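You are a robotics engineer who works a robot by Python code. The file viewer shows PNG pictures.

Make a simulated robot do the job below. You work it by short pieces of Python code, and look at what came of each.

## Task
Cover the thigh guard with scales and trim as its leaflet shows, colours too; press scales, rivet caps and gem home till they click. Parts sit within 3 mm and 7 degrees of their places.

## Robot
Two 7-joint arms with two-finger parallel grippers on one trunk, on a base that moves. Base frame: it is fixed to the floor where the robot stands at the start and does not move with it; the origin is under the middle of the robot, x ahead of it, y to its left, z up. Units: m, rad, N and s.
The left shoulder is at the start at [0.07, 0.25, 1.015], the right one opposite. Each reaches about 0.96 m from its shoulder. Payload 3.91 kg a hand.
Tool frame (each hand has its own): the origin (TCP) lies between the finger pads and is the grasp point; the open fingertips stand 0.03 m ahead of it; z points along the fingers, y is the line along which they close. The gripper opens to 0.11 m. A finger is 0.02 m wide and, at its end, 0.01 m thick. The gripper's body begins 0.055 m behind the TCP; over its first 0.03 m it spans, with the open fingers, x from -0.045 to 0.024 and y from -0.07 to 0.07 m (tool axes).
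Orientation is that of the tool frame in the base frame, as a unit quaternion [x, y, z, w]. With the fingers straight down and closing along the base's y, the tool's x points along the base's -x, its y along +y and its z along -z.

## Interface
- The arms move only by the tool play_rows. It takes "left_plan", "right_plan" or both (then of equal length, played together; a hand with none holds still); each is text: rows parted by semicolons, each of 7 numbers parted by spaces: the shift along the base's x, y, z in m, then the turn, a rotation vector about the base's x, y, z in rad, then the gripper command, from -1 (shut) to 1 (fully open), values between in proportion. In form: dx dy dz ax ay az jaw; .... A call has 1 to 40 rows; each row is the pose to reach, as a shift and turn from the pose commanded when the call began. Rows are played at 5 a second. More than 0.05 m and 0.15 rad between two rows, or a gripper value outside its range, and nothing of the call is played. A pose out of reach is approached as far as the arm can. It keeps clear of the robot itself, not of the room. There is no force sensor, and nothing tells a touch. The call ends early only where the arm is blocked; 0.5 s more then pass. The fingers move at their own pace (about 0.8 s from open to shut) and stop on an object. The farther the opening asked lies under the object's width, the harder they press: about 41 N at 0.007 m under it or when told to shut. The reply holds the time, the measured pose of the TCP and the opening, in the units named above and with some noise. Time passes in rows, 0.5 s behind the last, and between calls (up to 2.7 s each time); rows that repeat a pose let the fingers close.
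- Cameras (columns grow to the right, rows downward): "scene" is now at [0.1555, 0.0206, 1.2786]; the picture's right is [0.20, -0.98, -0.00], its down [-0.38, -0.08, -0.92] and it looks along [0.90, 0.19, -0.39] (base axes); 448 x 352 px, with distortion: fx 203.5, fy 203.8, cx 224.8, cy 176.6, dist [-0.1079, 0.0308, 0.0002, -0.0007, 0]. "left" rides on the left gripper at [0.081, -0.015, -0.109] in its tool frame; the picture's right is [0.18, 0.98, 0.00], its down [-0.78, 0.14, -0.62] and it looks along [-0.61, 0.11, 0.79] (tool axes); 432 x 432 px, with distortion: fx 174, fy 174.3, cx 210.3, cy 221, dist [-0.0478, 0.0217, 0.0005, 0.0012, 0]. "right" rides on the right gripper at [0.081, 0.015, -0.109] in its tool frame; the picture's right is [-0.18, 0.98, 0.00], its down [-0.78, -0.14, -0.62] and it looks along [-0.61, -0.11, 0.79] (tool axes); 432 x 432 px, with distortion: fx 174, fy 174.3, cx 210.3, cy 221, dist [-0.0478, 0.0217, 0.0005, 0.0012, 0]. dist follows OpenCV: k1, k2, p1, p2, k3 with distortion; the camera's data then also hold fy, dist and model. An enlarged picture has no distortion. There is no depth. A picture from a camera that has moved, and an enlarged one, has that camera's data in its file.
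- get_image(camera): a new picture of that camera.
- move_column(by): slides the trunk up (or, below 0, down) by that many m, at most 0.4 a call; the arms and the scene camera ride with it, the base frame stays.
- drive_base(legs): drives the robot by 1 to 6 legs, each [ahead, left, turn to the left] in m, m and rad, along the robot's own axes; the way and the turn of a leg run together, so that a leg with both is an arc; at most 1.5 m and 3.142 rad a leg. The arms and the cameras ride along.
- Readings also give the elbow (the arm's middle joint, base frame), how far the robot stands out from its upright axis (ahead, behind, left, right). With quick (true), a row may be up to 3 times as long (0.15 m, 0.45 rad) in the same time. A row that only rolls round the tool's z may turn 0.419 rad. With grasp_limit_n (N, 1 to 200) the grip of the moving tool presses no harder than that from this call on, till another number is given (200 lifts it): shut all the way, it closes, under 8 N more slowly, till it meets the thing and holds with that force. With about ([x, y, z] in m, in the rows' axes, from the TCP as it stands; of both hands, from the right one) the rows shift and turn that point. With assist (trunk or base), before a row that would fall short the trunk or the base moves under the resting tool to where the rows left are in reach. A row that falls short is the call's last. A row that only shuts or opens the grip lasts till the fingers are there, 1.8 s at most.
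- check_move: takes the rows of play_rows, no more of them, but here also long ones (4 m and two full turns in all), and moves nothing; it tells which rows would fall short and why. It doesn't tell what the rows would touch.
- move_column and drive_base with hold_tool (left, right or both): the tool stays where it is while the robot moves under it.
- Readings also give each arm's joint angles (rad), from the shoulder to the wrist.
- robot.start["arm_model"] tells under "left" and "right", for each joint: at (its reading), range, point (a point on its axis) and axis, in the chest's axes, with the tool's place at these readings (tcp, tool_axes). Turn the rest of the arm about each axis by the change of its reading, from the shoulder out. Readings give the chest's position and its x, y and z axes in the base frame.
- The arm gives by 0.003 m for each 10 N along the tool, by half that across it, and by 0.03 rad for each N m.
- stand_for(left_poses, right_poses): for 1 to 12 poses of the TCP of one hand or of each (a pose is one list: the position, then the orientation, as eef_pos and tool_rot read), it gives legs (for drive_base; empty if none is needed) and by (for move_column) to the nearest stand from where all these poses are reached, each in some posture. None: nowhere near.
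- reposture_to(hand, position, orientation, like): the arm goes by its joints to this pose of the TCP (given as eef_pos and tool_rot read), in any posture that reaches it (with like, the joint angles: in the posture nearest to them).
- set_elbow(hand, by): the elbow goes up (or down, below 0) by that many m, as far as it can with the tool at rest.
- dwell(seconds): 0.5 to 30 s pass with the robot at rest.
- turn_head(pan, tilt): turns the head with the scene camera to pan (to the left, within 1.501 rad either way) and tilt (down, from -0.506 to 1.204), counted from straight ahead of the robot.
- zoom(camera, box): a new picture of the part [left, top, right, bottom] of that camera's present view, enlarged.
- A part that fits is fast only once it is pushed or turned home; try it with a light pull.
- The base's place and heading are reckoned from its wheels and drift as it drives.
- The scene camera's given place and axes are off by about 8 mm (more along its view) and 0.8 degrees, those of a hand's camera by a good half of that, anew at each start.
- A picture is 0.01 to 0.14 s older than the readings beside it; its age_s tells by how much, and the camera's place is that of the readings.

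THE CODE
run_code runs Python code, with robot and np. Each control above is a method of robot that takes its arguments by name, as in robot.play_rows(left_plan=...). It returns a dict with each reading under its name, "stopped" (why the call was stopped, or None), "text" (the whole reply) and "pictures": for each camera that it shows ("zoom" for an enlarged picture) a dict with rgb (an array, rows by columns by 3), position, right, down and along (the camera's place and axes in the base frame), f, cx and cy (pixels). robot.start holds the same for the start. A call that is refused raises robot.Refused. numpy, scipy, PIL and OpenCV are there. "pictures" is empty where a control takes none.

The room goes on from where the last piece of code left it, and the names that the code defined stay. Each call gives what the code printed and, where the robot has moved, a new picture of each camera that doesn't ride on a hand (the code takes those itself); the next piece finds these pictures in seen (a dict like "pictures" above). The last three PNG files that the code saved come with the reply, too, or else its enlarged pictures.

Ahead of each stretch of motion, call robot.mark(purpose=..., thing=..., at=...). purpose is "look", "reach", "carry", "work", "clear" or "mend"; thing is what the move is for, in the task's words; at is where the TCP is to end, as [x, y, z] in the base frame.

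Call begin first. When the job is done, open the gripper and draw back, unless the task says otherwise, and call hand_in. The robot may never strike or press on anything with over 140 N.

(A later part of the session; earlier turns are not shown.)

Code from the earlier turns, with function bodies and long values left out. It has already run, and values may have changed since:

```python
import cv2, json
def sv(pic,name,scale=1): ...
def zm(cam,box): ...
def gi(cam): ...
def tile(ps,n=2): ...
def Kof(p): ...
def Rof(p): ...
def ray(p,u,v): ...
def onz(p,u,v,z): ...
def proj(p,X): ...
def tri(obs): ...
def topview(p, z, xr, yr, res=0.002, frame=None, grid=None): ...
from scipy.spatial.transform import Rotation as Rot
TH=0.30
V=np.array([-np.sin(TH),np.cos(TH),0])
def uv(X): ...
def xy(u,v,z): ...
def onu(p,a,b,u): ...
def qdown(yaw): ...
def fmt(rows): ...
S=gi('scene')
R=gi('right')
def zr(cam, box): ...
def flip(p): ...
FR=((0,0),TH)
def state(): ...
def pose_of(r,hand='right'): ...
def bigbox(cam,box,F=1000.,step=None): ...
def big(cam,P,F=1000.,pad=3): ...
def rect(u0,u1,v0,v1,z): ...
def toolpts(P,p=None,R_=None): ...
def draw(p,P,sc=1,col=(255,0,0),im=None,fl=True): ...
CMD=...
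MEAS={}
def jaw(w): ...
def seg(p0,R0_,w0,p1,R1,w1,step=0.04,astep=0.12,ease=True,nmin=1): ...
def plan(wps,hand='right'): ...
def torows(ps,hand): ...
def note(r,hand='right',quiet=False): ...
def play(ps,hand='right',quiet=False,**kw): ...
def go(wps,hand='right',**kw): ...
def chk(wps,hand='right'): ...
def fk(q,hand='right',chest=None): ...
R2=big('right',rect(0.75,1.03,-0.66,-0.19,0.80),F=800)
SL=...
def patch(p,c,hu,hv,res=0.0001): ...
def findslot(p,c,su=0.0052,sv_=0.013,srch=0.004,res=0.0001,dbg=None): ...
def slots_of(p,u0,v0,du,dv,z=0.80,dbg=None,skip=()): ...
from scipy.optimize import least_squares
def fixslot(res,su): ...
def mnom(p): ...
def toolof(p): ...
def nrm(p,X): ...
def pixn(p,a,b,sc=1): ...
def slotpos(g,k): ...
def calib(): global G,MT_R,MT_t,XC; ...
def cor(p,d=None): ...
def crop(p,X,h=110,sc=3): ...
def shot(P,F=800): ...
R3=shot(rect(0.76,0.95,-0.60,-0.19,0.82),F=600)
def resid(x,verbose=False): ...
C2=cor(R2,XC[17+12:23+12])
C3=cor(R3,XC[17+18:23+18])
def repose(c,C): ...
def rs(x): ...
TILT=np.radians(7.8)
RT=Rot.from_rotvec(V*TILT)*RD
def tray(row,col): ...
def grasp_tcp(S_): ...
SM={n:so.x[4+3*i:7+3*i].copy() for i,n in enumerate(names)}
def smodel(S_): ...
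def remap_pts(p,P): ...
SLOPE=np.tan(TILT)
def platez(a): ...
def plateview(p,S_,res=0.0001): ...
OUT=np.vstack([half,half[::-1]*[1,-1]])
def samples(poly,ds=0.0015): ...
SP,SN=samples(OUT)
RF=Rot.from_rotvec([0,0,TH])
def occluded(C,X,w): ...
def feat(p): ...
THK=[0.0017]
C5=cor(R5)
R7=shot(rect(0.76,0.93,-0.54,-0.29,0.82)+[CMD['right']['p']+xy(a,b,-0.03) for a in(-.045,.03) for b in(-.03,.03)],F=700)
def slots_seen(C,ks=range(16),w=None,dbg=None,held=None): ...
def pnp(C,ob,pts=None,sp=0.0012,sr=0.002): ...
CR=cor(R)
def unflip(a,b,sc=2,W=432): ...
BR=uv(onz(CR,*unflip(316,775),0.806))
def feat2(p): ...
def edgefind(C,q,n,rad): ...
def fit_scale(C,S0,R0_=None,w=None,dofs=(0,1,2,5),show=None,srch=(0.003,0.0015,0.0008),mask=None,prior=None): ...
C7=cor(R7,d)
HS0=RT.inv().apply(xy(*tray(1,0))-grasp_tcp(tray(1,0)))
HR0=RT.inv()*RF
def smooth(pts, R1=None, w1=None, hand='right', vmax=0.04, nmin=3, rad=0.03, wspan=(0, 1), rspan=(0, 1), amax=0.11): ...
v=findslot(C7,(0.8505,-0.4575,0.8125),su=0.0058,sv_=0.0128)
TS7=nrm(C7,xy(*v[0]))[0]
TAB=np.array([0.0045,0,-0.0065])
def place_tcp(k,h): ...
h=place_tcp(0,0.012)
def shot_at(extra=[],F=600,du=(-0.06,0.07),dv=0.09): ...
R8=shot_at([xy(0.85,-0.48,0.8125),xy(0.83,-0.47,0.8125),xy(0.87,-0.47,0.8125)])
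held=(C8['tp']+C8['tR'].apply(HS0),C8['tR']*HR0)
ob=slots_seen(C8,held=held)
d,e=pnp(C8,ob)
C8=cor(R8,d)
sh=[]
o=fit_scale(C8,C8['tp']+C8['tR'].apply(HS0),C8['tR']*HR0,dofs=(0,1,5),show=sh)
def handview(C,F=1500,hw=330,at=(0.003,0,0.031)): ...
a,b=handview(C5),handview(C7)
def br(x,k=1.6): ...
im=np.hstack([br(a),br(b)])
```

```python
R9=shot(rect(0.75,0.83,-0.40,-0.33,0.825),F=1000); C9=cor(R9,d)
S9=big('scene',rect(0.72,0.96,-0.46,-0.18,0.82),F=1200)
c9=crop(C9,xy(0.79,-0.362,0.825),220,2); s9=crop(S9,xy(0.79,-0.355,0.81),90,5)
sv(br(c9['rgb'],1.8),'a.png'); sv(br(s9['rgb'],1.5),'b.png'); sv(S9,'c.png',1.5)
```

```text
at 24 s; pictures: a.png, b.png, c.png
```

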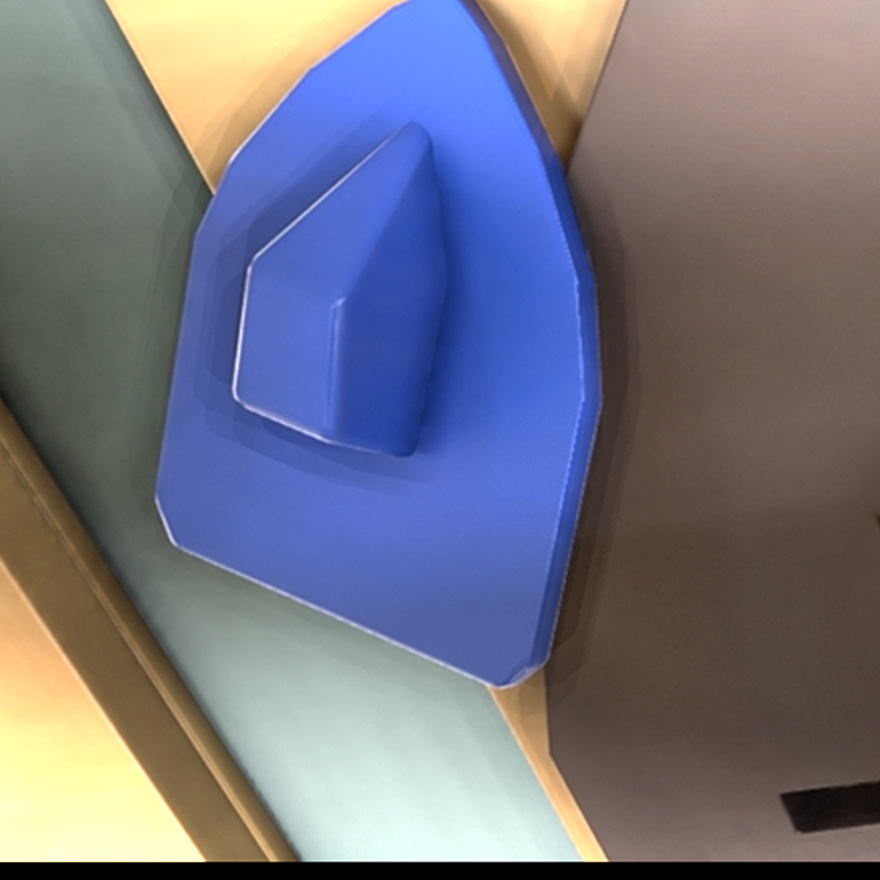

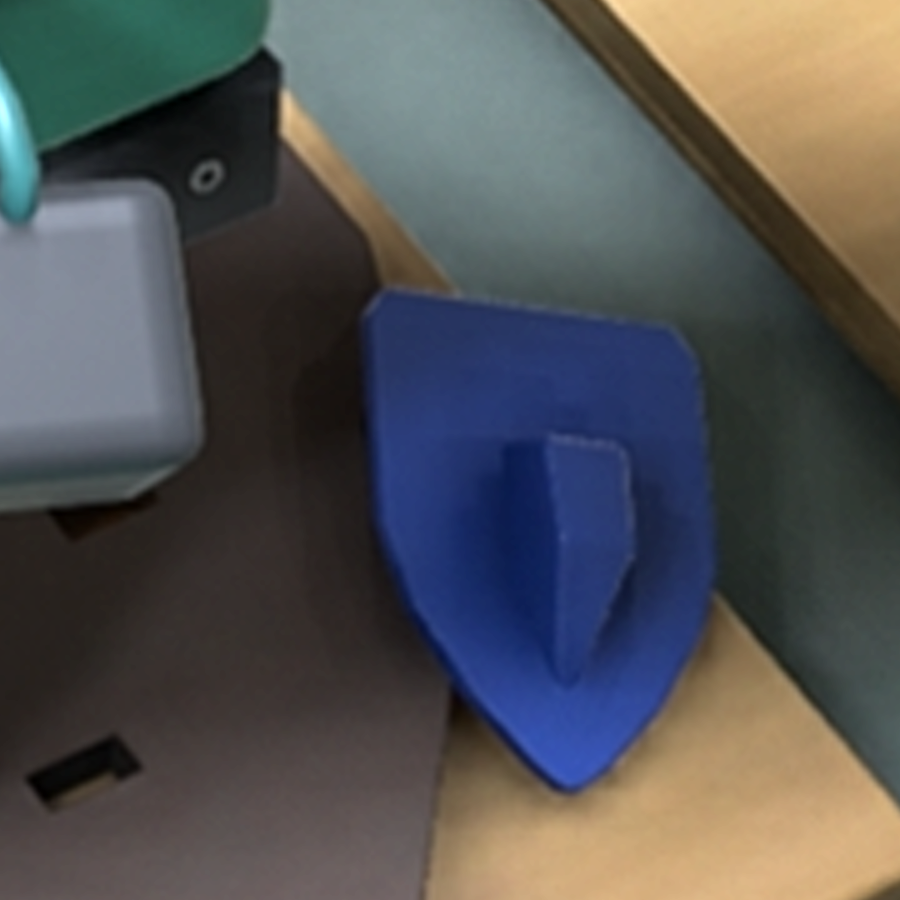

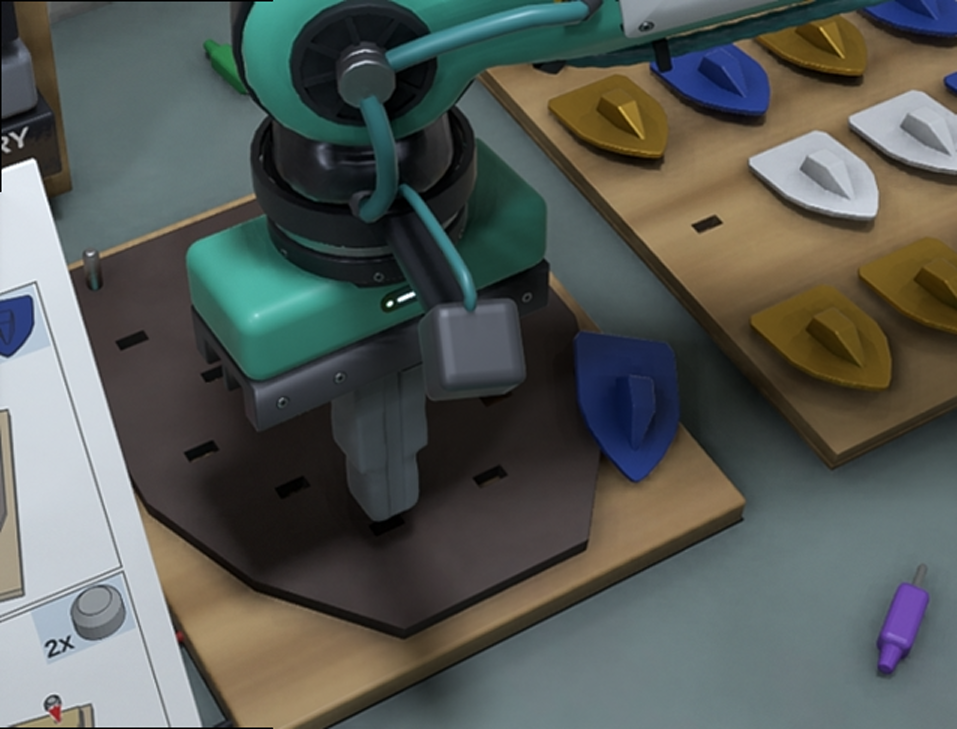

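```python
def op(a,b): return np.array([a*1e-3,b*1e-3,platez(a*1e-3)])
def rp(n,sg): a,w,z=SM[n]; return np.array([a,sg*w,z-0.819])
pts=[(op(27.4,-19),(174,545)),(op(27.4,19),(502,688)),(op(22.75,-21.95),(156,498)),(op(22.75,21.95),(534,662)),(op(-2.8,-21.95),(195,238)),(op(-2.8,21.95),(582,396)),
(op(-12.5,-18.8),(232,160)),(op(-12.5,18.8),(578,285)),(op(-22.5,-12.3),(310,68)),(rp('A',-1),(235,398)),(rp('A',1),(330,441)),(rp('B',-1),(249,263)),(rp('B',1),(340,300)),(rp('C',1),(412,456)),(rp('D',0),(420,124))]
Lm=np.array([p[0] for p in pts]); qq=np.array([p[1] for p in pts],float)
s_=least_squares(lambda x:(proj(c9,xy(*x[:3])+(RF*Rot.from_rotvec(x[3:])).apply(Lm))-qq).ravel(),[0.79,-0.365,0.827,0,0,-0.4],x_scale=1e-3)
print(s_.x,np.sqrt((s_.fun**2).mean()),Rot.from_rotvec(s_.x[3:]).as_euler('ZYX',degrees=True))
FS=xy(*s_.x[:3]); FRr=RF*Rot.from_rotvec(s_.x[3:])
sh=[];o=fit_scale(C9,FS,FRr,dofs=range(6),show=sh,prior=[.001,.001,.001,.02,.02,.02]); print(np.round(o[2]*1e3,2),o[3])
print('tab corners z',[uv(FS+FRr.apply([0.005+a,b,-0.0105])) for a in(-.0025,.0025) for b in(-.006,.006)])
print('outline z',np.array([uv(FS+FRr.apply([a,b,platez(a)-0.0025])) for a,b in OUT]))
v=findslot(C8,(0.8508,-0.4565,0.8125),su=0.0058,sv_=0.0128); print(v)
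def npx(C,n): return (C,n[0]*C['f']+C['cx'],n[1]*C['f']+C['cy'])
X,e=tri([npx(C7,TS7),npx(C8,nrm(C8,xy(*v[0]))[0])]); print('tray slot',uv(X),e, uv(X)-tray(1,0))
sv(sh[0],'a.png')
```

```text
[ 0.7797 -0.3627  0.8249  0.2054 -0.4827 -0.4579] 3.2600400594095964 [-30.7974 -23.5478  18.7926]
[-0.08 -0.52 -0.43 -8.84  2.94 -9.3 ] (108, 109, 0.052)
tab corners z [array([ 0.7846, -0.3683,  0.815 ]), array([ 0.7891, -0.3577,  0.8185]), array([ 0.7885, -0.3706,  0.817 ]), array([ 0.793 , -0.3601,  0.8205])]
outline z [[ 0.8114 -0.3583  0.8362]
 [ 0.8085 -0.3536  0.8357]
 [ 0.7867 -0.3419  0.8286]
 [ 0.7772 -0.3403  0.8249]
 [ 0.7662 -0.3414  0.8202]
 [ 0.7568 -0.3444  0.8158]
 [ 0.7527 -0.3465  0.8138]
 [ 0.7521 -0.348   0.8133]
 [ 0.7532 -0.3528  0.813 ]
 [ 0.757  -0.363   0.8129]
 [ 0.7631 -0.3733  0.8138]
 [ 0.7702 -0.3805  0.8156]
 [ 0.7921 -0.3922  0.8228]
 [ 0.7972 -0.3918  0.825 ]]
(array([ 0.8504, -0.4562,  0.8125]), (np.float64(0.0055000000000000005), np.float64(0.0128)), 0.6247437040305647)
tray slot [ 0.8515 -0.458   0.8111] [1.1492294180568092e-05, 1.149229418057207e-05] [ 0.0055  0.     -0.0079]
at 24 s; pictures: a.png
```

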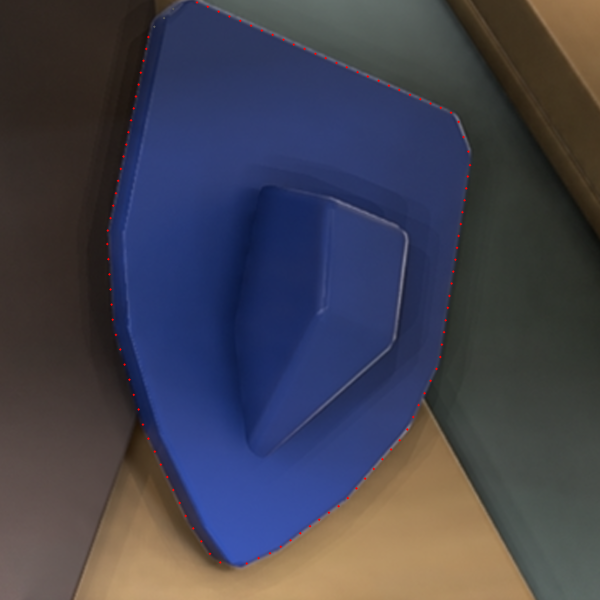

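```python
TAB=np.array([0.0055,0,-0.0079])
FS,FRr=(FS+o[0])/2,Rot.concatenate([FRr,o[1]]).mean()
def tcp_for(Sw,Rs):
    Rt=Rs*HR0.inv(); return Sw-Rt.apply(HS0),Rt
gp,gR=tcp_for(FS,FRr); zt=gR.apply([0,0,1]); print(uv(gp),uv(zt))
def chkp(ps,hand='right'): print(robot.check_move(**{hand+'_plan':torows(ps,hand)})['text'])
CMD['right']['p']=C8['tp']-xy(0.001,0.001,0)
ps=smooth([CMD['right']['p']+xy(-0.01,-0.03,0.022),gp-0.045*zt,gp-0.016*zt],R1=gR,w1=0.024,rspan=(0,0.85),wspan=(0,0.6),rad=0.02)
chkp(ps); print(len(ps))
robot.mark(purpose='mend',thing='fallen blue scale',at=list(gp))
r=play(ps)
Ra=shot([FS+xy(a,b,0) for a in(-.04,.04) for b in(-.04,.04)],F=700); Ca=cor(Ra)
sh=[];o=fit_scale(Ca,FS,FRr,dofs=range(6),show=sh,prior=[.002,.002,.002,.02,.02,.02]); print(np.round(o[2]*1e3,2),o[3])
print('in tool',Ca['tR'].inv().apply(o[0]-Ca['tp'])*1e3,(Ca['tR'].inv()*o[1]*HR0.inv()).as_rotvec())
sv(sh[0],'a.png',1.3)
```

```text
[ 0.7704 -0.3687  0.854 ] [ 0.3758  0.1434 -0.9156]
every row is in reach
12
t 26.4 stop None uvz [ 0.7618 -0.3708  0.8688] err mm [-2.5  0.2  0.1] rot [-0.005  0.001 -0.001] w 0.0242 elb [ 0.44 -0.65  1.16] q [ 1.489  1.52  -1.881  2.318 -2.084  0.932 -1.747]
[ -0.37   0.87   0.65   0.44  17.99 -11.87] (61, 63, 0.038)
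in tool [ 2.0169  0.9557 46.9363] [-0.0029  0.0197  0.013 ]
at 26 s; pictures: scene, a.png
```

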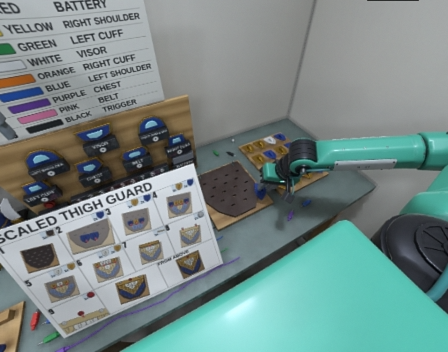

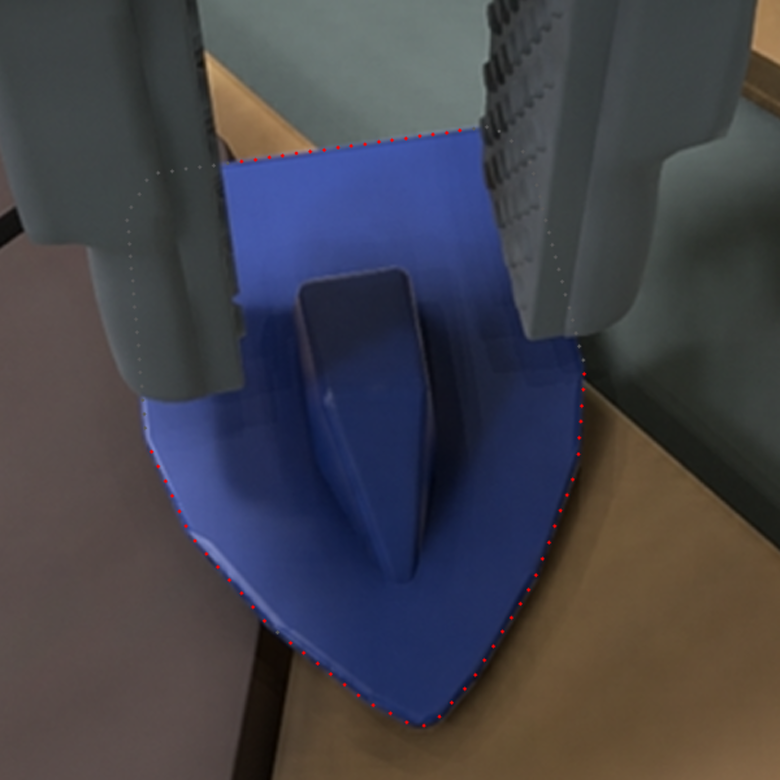

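```python
dt=Ca['tR'].inv().apply(o[0]-Ca['tp'])-HS0+[0,0,0.0003]
g=CMD['right']['p']+Ca['tR'].apply(dt)
gR2=gR*Rot.from_rotvec([0,0.01,0.008])
ps=smooth([g],R1=gR2,nmin=3)+[(g,gR2,0.0)]
r=play(ps,grasp_limit_n=20)
def handshot(F=700):
    C=cor(gi('right')); return shot(C['tp']+C['tR'].apply([[a,b,0.031] for a in(-.03,.04) for b in(-.026,.026)]),F=F)
def heldfit(C,show=None,dofs=(0,1,2,5),HS=None,HR=None,prior=[.002,.001,.0005,.02,.02,.03]):
    HS=HS0 if HS is None else HS; HR=HR0 if HR is None else HR
    o=fit_scale(C,C['tp']+C['tR'].apply(HS),C['tR']*HR,dofs=dofs,show=show,prior=prior)
    hs=C['tR'].inv().apply(o[0]-C['tp']); hr=C['tR'].inv()*o[1]
    print('held',np.round((hs-HS0)*1e3,2),np.round((hr*HR0.inv()).as_rotvec(),3),o[3]); return hs,hr,o[3]
Cb=cor(handshot()); sh=[]; heldfit(Cb,sh,dofs=range(6),prior=[.002,.001,.001,.03,.03,.03])
sv(np.hstack([br(handview(C7)),br(handview(Cb))]),'a.png')
```

```text
t 28.3 stop None uvz [ 0.7703 -0.3676  0.8554] err mm [-1.2  0.7  0.9] rot [-0.004  0.003 -0.005] w 0.0106 elb [ 0.45 -0.64  1.15] q [ 1.464  1.482 -1.89   2.283 -2.096  0.908 -1.723]
held [-0.27 -0.05 -0.82] [0.003 0.009 0.009] (49, 50, 0.089)
at 28 s; pictures: scene, a.png
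```

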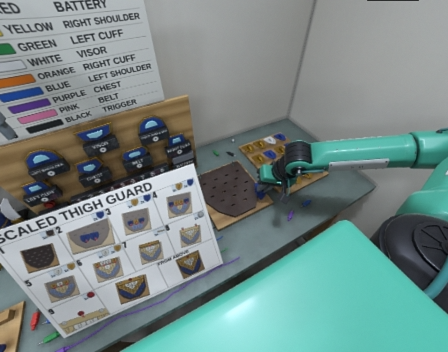

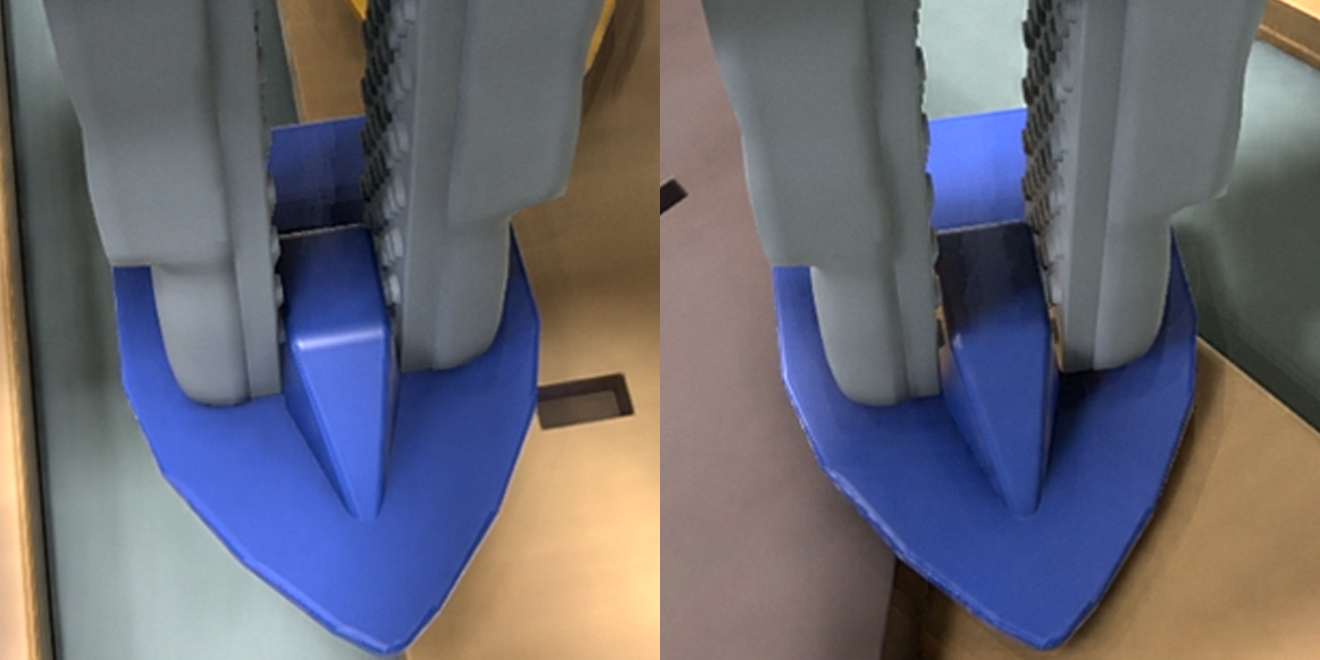

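```python
CMD['right']['p']=Cb['tp'].copy()
c0=CMD['right']['p']; h=place_tcp(1,0.010)
robot.mark(purpose='carry',thing='blue scale',at=list(place_tcp(1,0)))
r=play(smooth([c0-0.022*zt+[0,0,0.008],h+[0,0,0.018],h],R1=RT,rspan=(0.1,0.85),rad=0.02))
def hover_measure(k,extra=[]):
    Rr=shot_at(extra); C=cor(Rr); sh=[]
    hs,hr,q=heldfit(C,sh,dofs=(0,1,5))
    held=(C['tp']+C['tR'].apply(hs),C['tR']*hr)
    ob=slots_seen(C,held=held); d,e=pnp(C,ob); C=cor(Rr,d)
    tab=C['tp']+C['tR'].apply(hs+hr.apply(TAB))
    print(list(ob),np.round(d*1e3,2),round(e,3),'tab-slot mm',np.round(uv(tab-slotpos(G,k))*1e3,2),'rot',np.round(uv((C['tR']*hr*RF.inv()).as_rotvec()),3))
    return C,tab,sh
Cc,tab,sh=hover_measure(1)
sv(flip(Cc),'a.png')
```

```text
t 31.1 stop None uvz [ 0.7781 -0.2952  0.8683] err mm [-0.8  1.  -1.5] rot [-0.004 -0.    -0.   ] w 0.0106 elb [ 0.6  -0.59  1.16] q [ 1.592  1.077 -1.899  2.103 -1.609  1.374 -2.122]
held [-0.52 -0.18 -0.07] [-0.002 -0.     0.013] (48, 48, 0.084)
[2] [ 0.38  0.34  0.33  0.11 -0.05 -0.07] 0.003 tab-slot mm [0.84 0.42 8.11] rot [-0.004 -0.001 -0.015]
at 31 s; pictures: scene, a.png
```

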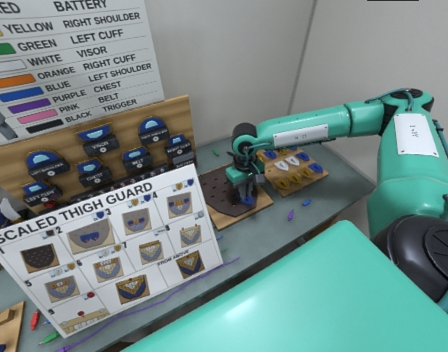

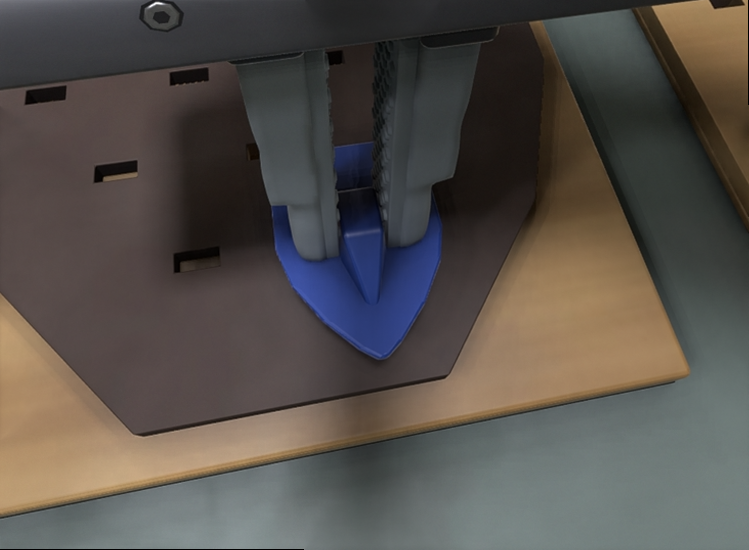

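```python
GO=np.array([(175.5,98.1),(52.4,98.1),(2.0,77.9),(-42.4,39.6)])*1e-3
RG=lambda: Rot.from_rotvec([0,0,TH+G[3]])
def gw(a,b,h=0.): return xy(G[0],G[1],G[2])+RG().apply(np.c_[np.atleast_1d(a),np.atleast_1d(b),np.atleast_1d(a)*0+h])
def guard_samples():
    poly=np.vstack([GO,GO[::-1]*[1,-1]]); P,N=samples(poly,0.003); P=list(P);N=list(N); idn=[-1]*len(P)
    for k,(a,b) in enumerate(SL):
        c=np.array([a*0.032,b*0.046])
        for t in(-.0042,-.0014,.0014,.0042):
            for s in(-1,1): P.append(c+[s*0.0029,t]); N.append([-s,0]); idn.append(k)
        for t in(-.0014,0,.0014):
            for s in(-1,1): P.append(c+[t,s*0.0064]); N.append([0,-s]); idn.append(k)
    return np.array(P),np.array(N,float),np.array(idn)
PLACED={}
BLOCK=[]   # further convex things that hide the guard: lists of 3D points
def scale_hull(Sw,Rs):
    o=OUT*1.05
    return Sw+Rs.apply(np.vstack([np.c_[o,platez(o[:,0])],np.c_[o,platez(o[:,0])-0.003],[rp('A',1),rp('A',-1)]]))
def seat(k): return slotpos(G,k)-RG().apply(TAB),RG()
def firstedge(C,q,n,rad):
    if 'feat' not in C: C['feat']=feat(C)
    if 'feat2' not in C: C['feat2']=feat2(C)
    F_=C['feat']; ts=np.linspace(-1,1,41)
    Q=(q[:,None]+n[:,None]*(ts[None,:]*rad[:,None])[...,None]).astype(np.float32)
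    pr=cv2.remap(F_,Q[...,0],Q[...,1],cv2.INTER_LINEAR)
    g=np.linalg.norm(np.gradient(pr,axis=1),axis=2)/(rad[:,None]/20)
    pk=(g[:,1:-1]>=g[:,:-2])&(g[:,1:-1]>=g[:,2:])&(g[:,1:-1]>0.035)&(g[:,1:-1]>0.25*g.max(1)[:,None])
    k=pk.argmax(1)+1
    ok=pk.any(1)&(Q.min((1,2))>2)&(Q[...,0].max(1)<F_.shape[1]-2)&(Q[...,1].max(1)<F_.shape[0]-2)
    ok&=cv2.remap(np.asarray(C['rgb']).max(2),Q[...,0],Q[...,1],cv2.INTER_NEAREST).min(1)>0
    e=q+n*(ts[k]*rad)[:,None]; t2=np.arange(-1.5,1.51,0.25)
    Q=(e[:,None]+n[:,None]*t2[None,:,None]).astype(np.float32)
    g=np.linalg.norm(np.gradient(cv2.remap(C['feat2'],Q[...,0],Q[...,1],cv2.INTER_CUBIC),axis=1),axis=2)**3
    return e+n*((g*t2).sum(1)/np.maximum(g.sum(1),1e-9))[:,None],ok
def track(Rr,hulls=(),w=None,show=None,d0=None,sp=0.0012,sr=0.002,ret=False,rads=(0.003,0.0015,0.001)):
    w=MEAS['right']['w'] if w is None else w
    P,N,idn=guard_samples(); X=gw(*P.T); Nw=RG().apply(np.c_[N,N[:,0]*0]); Tw=np.cross([0,0,1.],Nw)
    d=np.zeros(6) if d0 is None else np.array(d0); keep={}
    hl=list(hulls)+[scale_hull(*seat(k)) for k in PLACED]+BLOCK
    for rad in rads:
        C=cor(Rr,d); C.update(keep); q=proj(C,X); tg=proj(C,X+Tw*1e-3)-q; qn=proj(C,X+Nw*1e-3)-q
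        n=np.c_[tg[:,1],-tg[:,0]]; n/=np.linalg.norm(n,axis=1)[:,None]; ppm=(qn*n).sum(1); n*=np.sign(ppm)[:,None]; ppm=abs(ppm)*1e3
        e,ok=firstedge(C,q,n,rad*ppm); keep={k:C[k] for k in('feat','feat2')}
        ok&=((X-C['position'])@C['along']>0.02)&~occluded(C,X,w)&~occluded(C,X-Nw*rad,w)
        for hh in hl:
            poly=cv2.convexHull(proj(C,hh).astype(np.float32))
            for i in np.where(ok)[0]:
                if cv2.pointPolygonTest(poly,(float(q[i,0]),float(q[i,1])),True)>-rad*ppm[i]*0.6: ok[i]=False
        if ok.sum()<5: print('track: too few edges'); return cor(Rr),np.zeros(6),None
        en=(e[ok]-[C['cx'],C['cy']])/C['f']; tp0,tR0=toolof(Rr)
        def f_(d):
            tR=Rot.from_rotvec(d[3:])*tR0; c=(tR*MT_R).inv().apply(X[ok]-(tp0+d[:3]+tR.apply(MT_t)))
            return np.r_[((c[:,:2]/c[:,2:]-en)*n[ok]).sum(1)*C['f']/ppm[ok]/0.00025,d[:3]/sp,d[3:]/sr]
        def rho(z):
            out=np.array([np.log1p(z),1/(1+z),-1/(1+z)**2]); out[0,-6:]=z[-6:]; out[1,-6:]=1; out[2,-6:]=0; return out
        s_=least_squares(f_,d,x_scale=1e-3,loss=rho); d=s_.x
    rr=s_.fun[:-6]*0.25; sd=np.sqrt(np.diag(np.linalg.inv(s_.jac.T@s_.jac)))
    C=cor(Rr,d); C.update(keep)
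    info=dict(n=int(ok.sum()),inl=int((abs(rr)<0.3).sum()),med=round(float(np.median(abs(rr))),3),sd=np.round(sd[:3]*1e3,2))
    if show is not None:
        im=br(np.asarray(C['rgb']),1.4).copy()
        for p_,r_ in zip(proj(C,X[ok]),rr): cv2.circle(im,(int(round(p_[0])),int(round(p_[1]))),1,(0,255,0) if abs(r_)<0.3 else (255,0,0),-1)
        show.append(np.ascontiguousarray(im[::-1,::-1]))
    if ret: return C,d,info,(P[ok],N[ok],idn[ok],rr)
    return C,d,info
acc=[]; sh=[]
for Rr,w,dd in((R2,0.03,XC[29:35]),(R3,0.026,XC[35:41]),(R8,0.0,None)):
    C,d,info,(P,N,idn,rr)=track(Rr,w=w,d0=dd,ret=True,show=sh); print(np.round(d*1e3,2),info)
    for nn in np.unique(np.round(N,2),axis=0):
        for isl in(0,1):
            m=(np.abs(N-nn).max(1)<0.02)&((idn>=0)==isl)
            if m.sum(): print('   ',nn,'slot' if isl else 'outline',m.sum(),np.round(np.percentile(-rr[m],[15,50,85]),2))
sv(sh[2],'a.png',1.4)
```

```text
[ 0.03 -0.99  0.67  2.52  0.66  0.26] {'n': 377, 'inl': 321, 'med': 0.133, 'sd': array([0.23, 0.19, 0.24])}
    [-1.  0.] outline 11 [-0.49 -0.45 -0.24]
    [-1.  0.] slot 60 [-0.21 -0.11 -0.03]
    [-0.65 -0.76] outline 19 [0.03 0.04 0.08]
    [-0.65  0.76] outline 15 [0.06 0.1  0.18]
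    [-0.37 -0.93] outline 18 [0.02 0.08 0.13]
    [-0.37  0.93] outline 8 [-0.41 -0.17 -0.07]
    [ 0. -1.] outline 18 [-0.35 -0.29 -0.22]
    [ 0. -1.] slot 45 [-0.31 -0.16 -0.  ]
    [0. 1.] outline 36 [-0.24 -0.15 -0.01]
    [0. 1.] slot 45 [-0.26 -0.06  0.13]
    [1. 0.] outline 42 [-0.16  0.    0.13]
    [1. 0.] slot 60 [-0.38 -0.16 -0.02]
[ 0.07 -0.03  0.45  0.51  0.58 -0.06] {'n': 312, 'inl': 295, 'med': 0.068, 'sd': array([0.13, 0.06, 0.17])}
    [-1.  0.] slot 52 [-0.12 -0.04  0.01]
    [-0.65 -0.76] outline 16 [-0.01  0.02  0.06]
    [-0.37 -0.93] outline 18 [0.02 0.08 0.09]
    [ 0. -1.] outline 41 [-0.15 -0.08 -0.06]
    [ 0. -1.] slot 36 [-0.05  0.01  0.06]
    [0. 1.] slot 39 [-0.19 -0.05  0.05]
    [ 1. -0.] outline 61 [-0.14 -0.03  0.08]
    [ 1. -0.] slot 49 [-0.3  -0.01  0.16]
[ 1.24 -0.55 -0.63  0.54 -0.91 -0.48] {'n': 129, 'inl': 100, 'med': 0.15, 'sd': array([0.1 , 0.14, 0.16])}
    [-1. -0.] outline 26 [-0.12 -0.11 -0.09]
    [-1. -0.] slot 8 [0.02 0.18 0.3 ]
    [-0.65 -0.76] outline 16 [-0.16  0.08  0.32]
    [-0.65  0.76] outline 19 [0.1  0.18 0.39]
    [-0.37 -0.93] outline 8 [-1.04 -0.31  0.07]
    [-0.37  0.93] outline 18 [-0.12 -0.01  0.09]
    [ 0. -1.] outline 3 [-0.16 -0.15 -0.13]
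    [ 0. -1.] slot 6 [0.09 0.21 0.3 ]
    [0. 1.] outline 3 [-0.3  -0.28 -0.2 ]
    [0. 1.] slot 6 [-0.39 -0.32 -0.19]
    [1. 0.] slot 16 [-0.53 -0.15  0.17]
at 31 s; pictures: a.png
```

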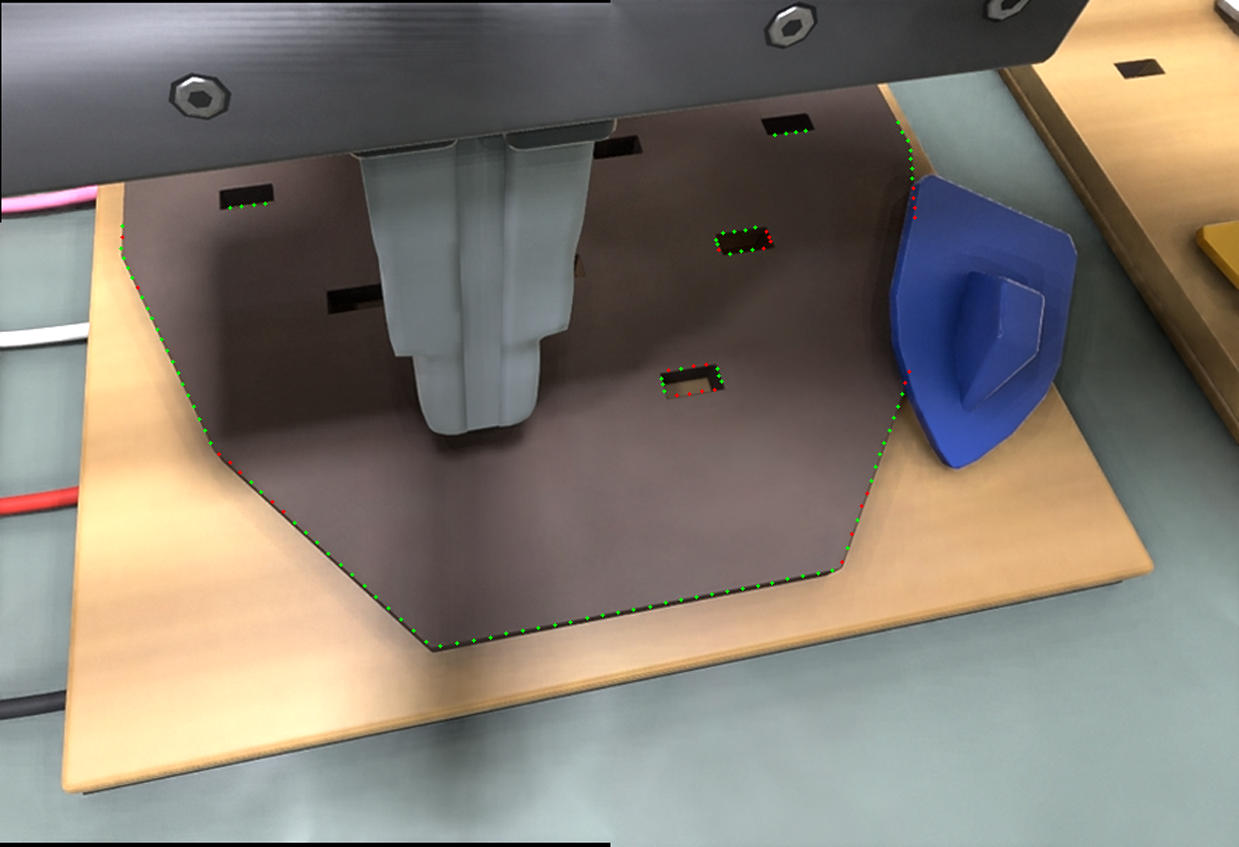

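```python
Rc=shot_at(du=(-0.06,0.08),dv=0.13); Cc=cor(Rc); hs,hr,q=heldfit(Cc,dofs=(0,1,5))
hull_c=scale_hull(Cc['tp']+Cc['tR'].apply(hs),Cc['tR']*hr)
fall=scale_hull(FS,FRr)
sets=[(R2,0.03,[]),(R3,0.026,[]),(R7,0.0106,[]),(R8,0.0,[fall]),(Rc,0.0106,[hull_c])]
data=[]
for Rr,w,hl in sets:
    C,d,info,(P,N,idn,rr)=track(Rr,w=w,hulls=hl,ret=True)
    Xe=gw(*(P-N*rr[:,None]*1e-3).T); m=abs(rr)<0.8
    data.append((Rr,d,P[m],N[m],idn[m],nrm(C,Xe[m])))
def edge_id(P,N):
    poly=np.vstack([GO,GO[::-1]*[1,-1]]); ids=[];ts=[]
    for p in P:
        best=None
        for i in range(8):
            a,b=poly[i],poly[(i+1)%8]; t=np.clip((p-a)@(b-a)/((b-a)@(b-a)),0,1); dd=np.linalg.norm(a+t*(b-a)-p)
            if best is None or dd<best[0]: best=(dd,i,t)
        ids.append(best[1]);ts.append(best[2])
    return np.array(ids),np.array(ts)
eid=[edge_id(x[2],x[3]) for x in data]
def fj(x):
    go_=GO+x[:8].reshape(4,2); poly=np.vstack([go_,go_[::-1]*[1,-1]]); out=[x[:8]/0.001,x[8:12]/0.0005,x[12:15]/0.0015]
    for j,((Rr,d0,P,N,idn,en),(ids,ts)) in enumerate(zip(data,eid)):
        d=x[15+6*j:21+6*j]; tp,tR=toolof(Rr); tR=Rot.from_rotvec(d[3:])*tR; o_=tp+d[:3]+tR.apply(MT_t)
        dr=(tR*MT_R*Rot.from_rotvec(x[12:15])).apply(np.c_[en,np.ones(len(en))]); zz=G[2]+np.where(idn<0,x[11],0)
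        Xg=RG().inv().apply(o_+dr*((zz-o_[2])/dr[:,2])[:,None]-xy(*G[:3]))[:,:2]
        Pm=np.where((idn<0)[:,None],poly[ids]+ts[:,None]*(poly[(ids+1)%8]-poly[ids])+[0,x[10]],P+N*x[8:10])
        out+=[((Xg-Pm)*N).sum(1)/0.0002,d[:3]/0.0008,d[3:]/0.001]
    return np.concatenate(out)
s_=least_squares(fj,np.r_[np.zeros(15),np.concatenate([x[1] for x in data])],x_scale=1e-3,loss='soft_l1')
print(np.round(s_.x[:15]*1e3,2)); print(np.round(s_.x[15:].reshape(-1,6)*1e3,2)); print(np.median(abs(s_.fun))*0.2)
```

```text
held [-0.52 -0.2  -0.07] [-0.002  0.     0.014] (48, 48, 0.064)
[ 0.08 -0.31 -0.16 -0.33 -0.06 -0.24  0.62  0.27 -0.09 -0.06  0.04 -0.32 -0.07 -0.08  0.4 ]
[[-0.34 -0.17  0.5  -0.34 -0.8  -0.81]
 [ 0.23  0.24  0.04  0.87  1.17  0.81]
 [ 0.5  -1.2   0.51 -0.49 -0.58  0.23]
 [ 1.84 -0.36 -1.2  -0.07  1.45 -0.48]
 [ 0.53  0.51  0.06  0.35 -0.16  0.16]]
0.06058530646976812
at 31 s; pictures: 217_zoom.png, 218_zoom.png, 219_zoom.png
```

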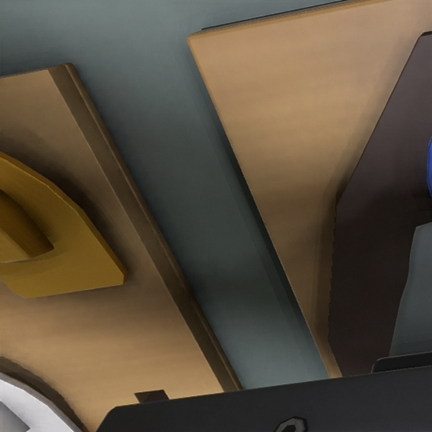

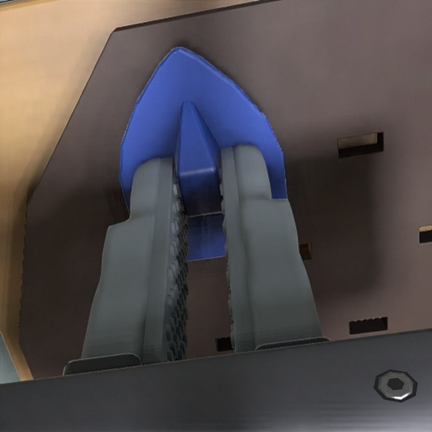

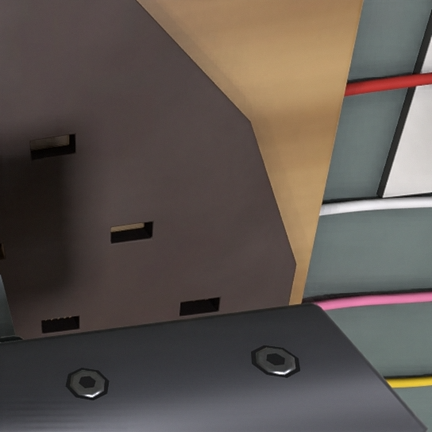

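```python
GO=GO+s_.x[:8].reshape(4,2)
def guard_samples():
    poly=np.vstack([GO,GO[::-1]*[1,-1]]); P,N=samples(poly,0.003); P=list(P);N=list(N); idn=[-1]*len(P)
    for k,(a,b) in enumerate(SL):
        c=np.array([a*0.032,b*0.046])
        for t in(-.0048,-.0024,0,.0024,.0048):
            for s in(-1,1): P.append(c+[s*0.00299,t]); N.append([-s,0]); idn.append(k)
        for t in(-.0014,0,.0014):
            for s in(-1,1): P.append(c+[t,s*0.00646]); N.append([0,-s]); idn.append(k)
    return np.array(P),np.array(N,float),np.array(idn)
def gw(a,b,h=0.):
    a=np.atleast_1d(a);b=np.atleast_1d(b)
    return xy(G[0],G[1],G[2])+RG().apply(np.c_[a,b,a*0+h])
def measure(k,Rr=None,held=True,dofs=(0,1,5)):
    Rr=shot_at(du=(-0.06,0.08),dv=0.12) if Rr is None else Rr; C=cor(Rr); sh=[]
    hs,hr,q=heldfit(C,sh,dofs=dofs)
    C,d,info=track(Rr,hulls=[scale_hull(C['tp']+C['tR'].apply(hs),C['tR']*hr)],show=sh)
    tab=C['tp']+C['tR'].apply(hs+hr.apply(TAB)); off=tab-slotpos(G,k); rot=uv((C['tR']*hr*RG().inv()).as_rotvec())
    print('  d',np.round(d*1e3,1),info,'\n  tab-slot mm',np.round(uv(off)*1e3,2),'rot',np.round(rot,3),'hand-cmd',np.round(uv(C['tp']-CMD['right']['p'])*1e3,1))
    return dict(C=C,off=off,rot=rot,sh=sh,hs=hs,hr=hr,q=q,info=info,R=Rr)
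m=measure(1,Rc)
c0=CMD['right']['p'].copy(); g=c0-m['off']
robot.mark(purpose='carry',thing='blue scale',at=list(g))
RT2=Rot.from_rotvec([0,0,0.008])*RT
r=play([(g+[0,0,0.007],RT2,0.),(g+[0,0,0.0045],RT2,0.),(g+[0,0,0.0015],RT2,0.),(g,RT2,0.)])
m=measure(1); sv(m['sh'][1],'a.png',1.4)
```

```text
held [-0.52 -0.2  -0.07] [-0.002  0.     0.014] (48, 48, 0.064)
  d [ 0.6  0.5  0.2 -0.5 -0.1 -0.3] {'n': 134, 'inl': 131, 'med': 0.065, 'sd': array([0.1 , 0.11, 0.14])} 
  tab-slot mm [1.05 0.48 7.99] rot [-0.005 -0.001 -0.013] hand-cmd [ 0.5  0.9 -2. ]
t 32.3 stop None uvz [ 0.777  -0.2969  0.8596] err mm [-0.9 -0.2 -2.2] rot [-0.001 -0.002 -0.   ] w 0.0106 elb [ 0.6  -0.59  1.16] q [ 1.576  1.079 -1.904  2.1   -1.625  1.36  -2.133]
held [-0.67 -0.19 -0.09] [-0.001  0.     0.007] (47, 48, 0.099)
  d [ 2.3  0.1 -0.2  0.6 -0.6 -0.8] {'n': 129, 'inl': 124, 'med': 0.061, 'sd': array([0.09, 0.1 , 0.15])} 
  tab-slot mm [ 0.21 -0.55 -0.12] rot [-0.003 -0.     0.002] hand-cmd [ 0.6  0.3 -2.1]
at 32 s; pictures: scene, a.png
```

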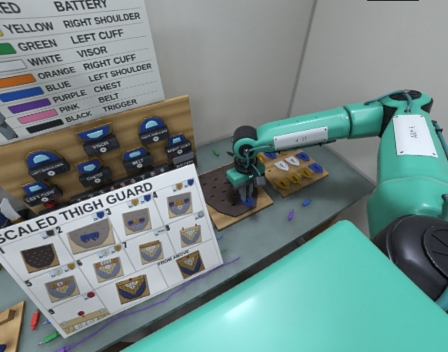

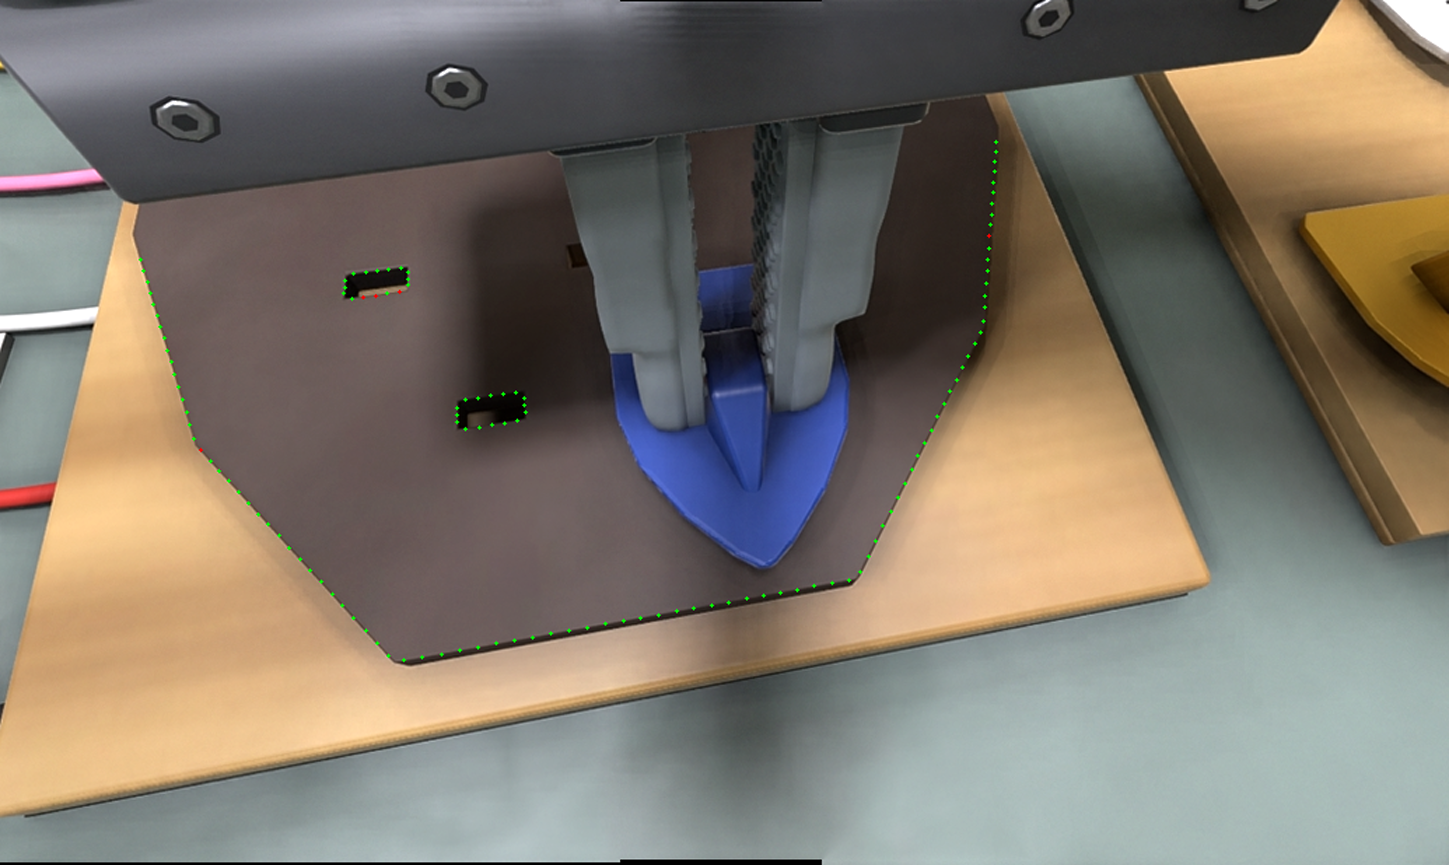

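```python
g=CMD['right']['p'].copy()
robot.mark(purpose='work',thing='blue scale',at=list(g-[0,0,0.002]))
r=play([(g-[0,0,z],RT2,0.) for z in(0.002,0.0045,0.006)])
m=measure(1,dofs=(0,1,2,4,5)); sv(np.hstack([br(handview(Cc)),br(handview(m['C']))]),'a.png')
```

```text
t 33.1 stop None uvz [ 0.777  -0.2968  0.8594] err mm [-0.8 -0.1  3.6] rot [-0.004 -0.004 -0.002] w 0.0106 elb [ 0.61 -0.59  1.16] q [ 1.573  1.075 -1.902  2.096 -1.627  1.36  -2.135]
held [-0.64 -0.2  -0.23] [-0.001 -0.002  0.007] (46, 48, 0.097)
  d [ 2.4  0.3 -0.5  0.3 -0.8 -1.4] {'n': 130, 'inl': 122, 'med': 0.053, 'sd': array([0.08, 0.1 , 0.15])} 
  tab-slot mm [ 0.49 -0.31 -0.46] rot [-0.004 -0.004  0.001] hand-cmd [0.8 0.6 3.4]
at 33 s; pictures: scene, a.png
```

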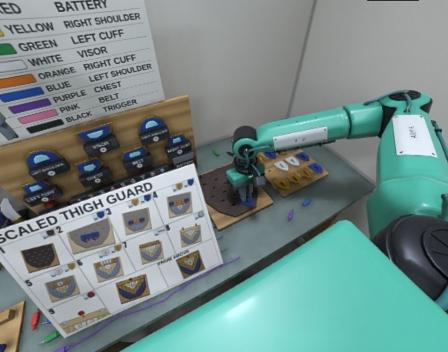

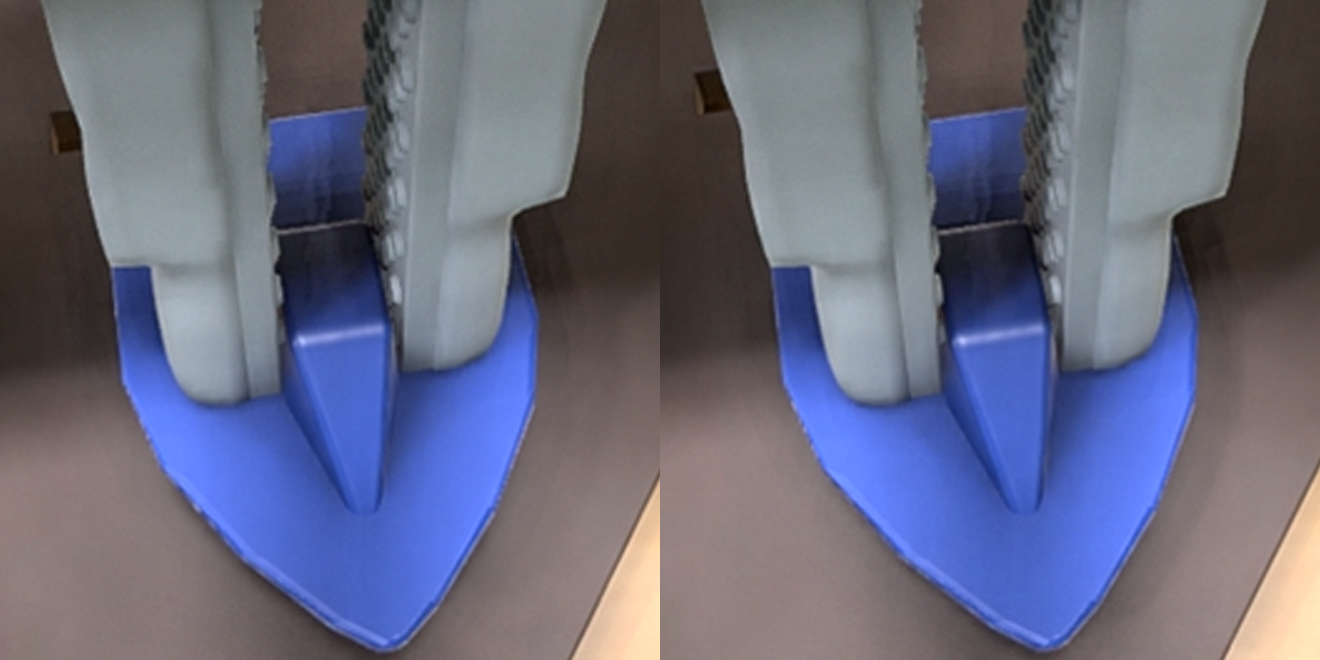

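```python
robot.mark(purpose='work',thing='blue scale',at=list(g+[0,0,0.005]))
r=play([(g+[0,0,z],RT2,0.) for z in(-0.002,0.001,0.005)],grasp_limit_n=2)
def seatcheck(k,Rr=None,show=None,dofs=(0,1,5)):
    Rr=shot_at(du=(-0.06,0.08),dv=0.12) if Rr is None else Rr
    C,d,info=track(Rr,hulls=[scale_hull(*seat(k))],show=show)
    o=fit_scale(C,seat(k)[0]-[0,0,0.0004],seat(k)[1],dofs=dofs,show=show)
    print('  seat',k,np.round(o[2]*1e3,2),o[3],'hand above seat',np.round(uv(C['tp']-place_tcp(k,0))*1e3,1),info['inl'],info['med']); return C,o
sh=[];Cd,o=seatcheck(1,show=sh,dofs=(0,1,2,5))
sv(np.hstack([br(handview(m['C'])),br(handview(Cd))]),'a.png')
```

```text
t 34.0 stop None uvz [ 0.7768 -0.2968  0.8649] err mm [-1.  -0.1 -1.9] rot [-0.004  0.006  0.   ] w 0.0106 elb [ 0.6  -0.59  1.16] q [ 1.58   1.08  -1.895  2.101 -1.613  1.374 -2.135]
  seat 1 [ 0.65 -0.43 -0.25  0.    0.   -0.9 ] (49, 49, 0.095) hand above seat [-0.1 -0.1 -0.2] 125 0.123
at 34 s; pictures: scene, a.png
```

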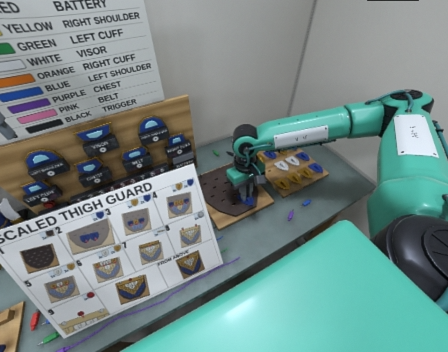

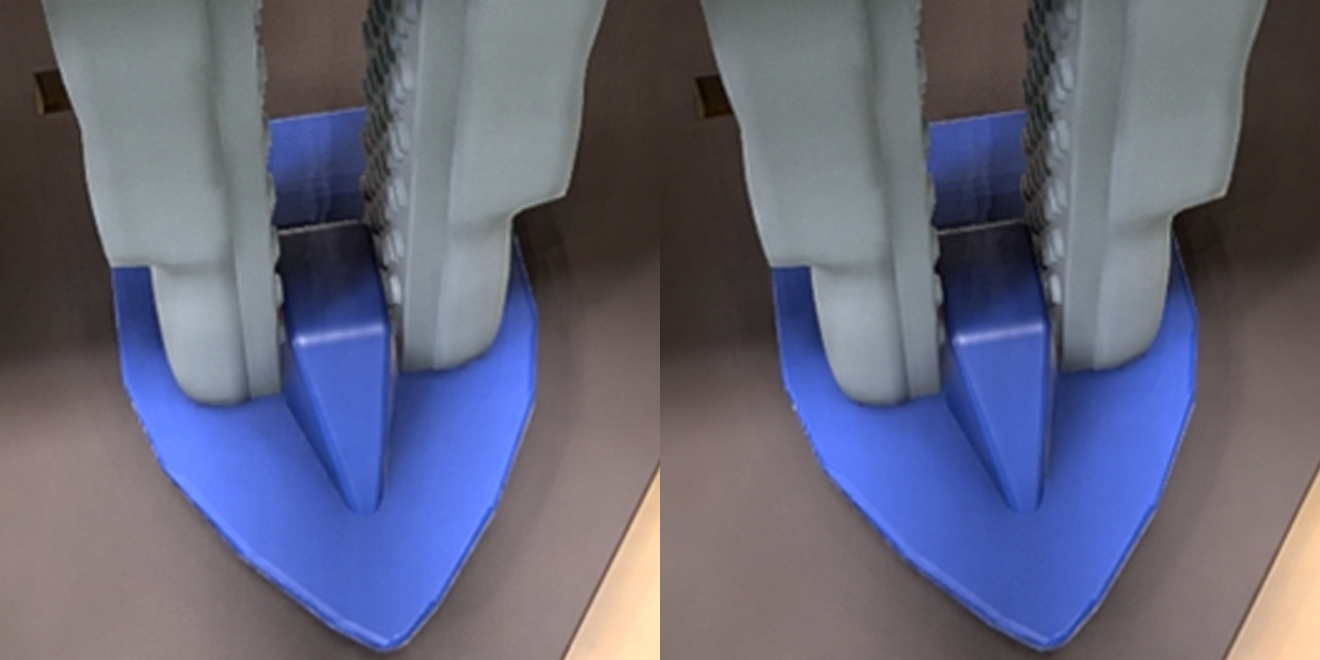

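```python
print(uv(toolof(Cd['base'])[0]),uv(Cd['tp']),uv(m['C']['tp']))
A_=topview(m['C'],0.8135,(0.70,0.84),(-0.44,-0.15),0.00022,frame=FR,grid=0.02)
B_=topview(Cd,0.8135,(0.70,0.84),(-0.44,-0.15),0.00022,frame=FR,grid=0.02)
sv(np.vstack([A_,B_]),'a.png')
Sx=big('scene',rect(0.72,0.96,-0.46,-0.18,0.82),F=1200); sv(Sx,'b.png',1.5)
```

```text
[ 0.7784 -0.2948  0.8635] [ 0.7788 -0.2963  0.8597] [ 0.7786 -0.2961  0.8592]
at 34 s; pictures: a.png, b.png
```

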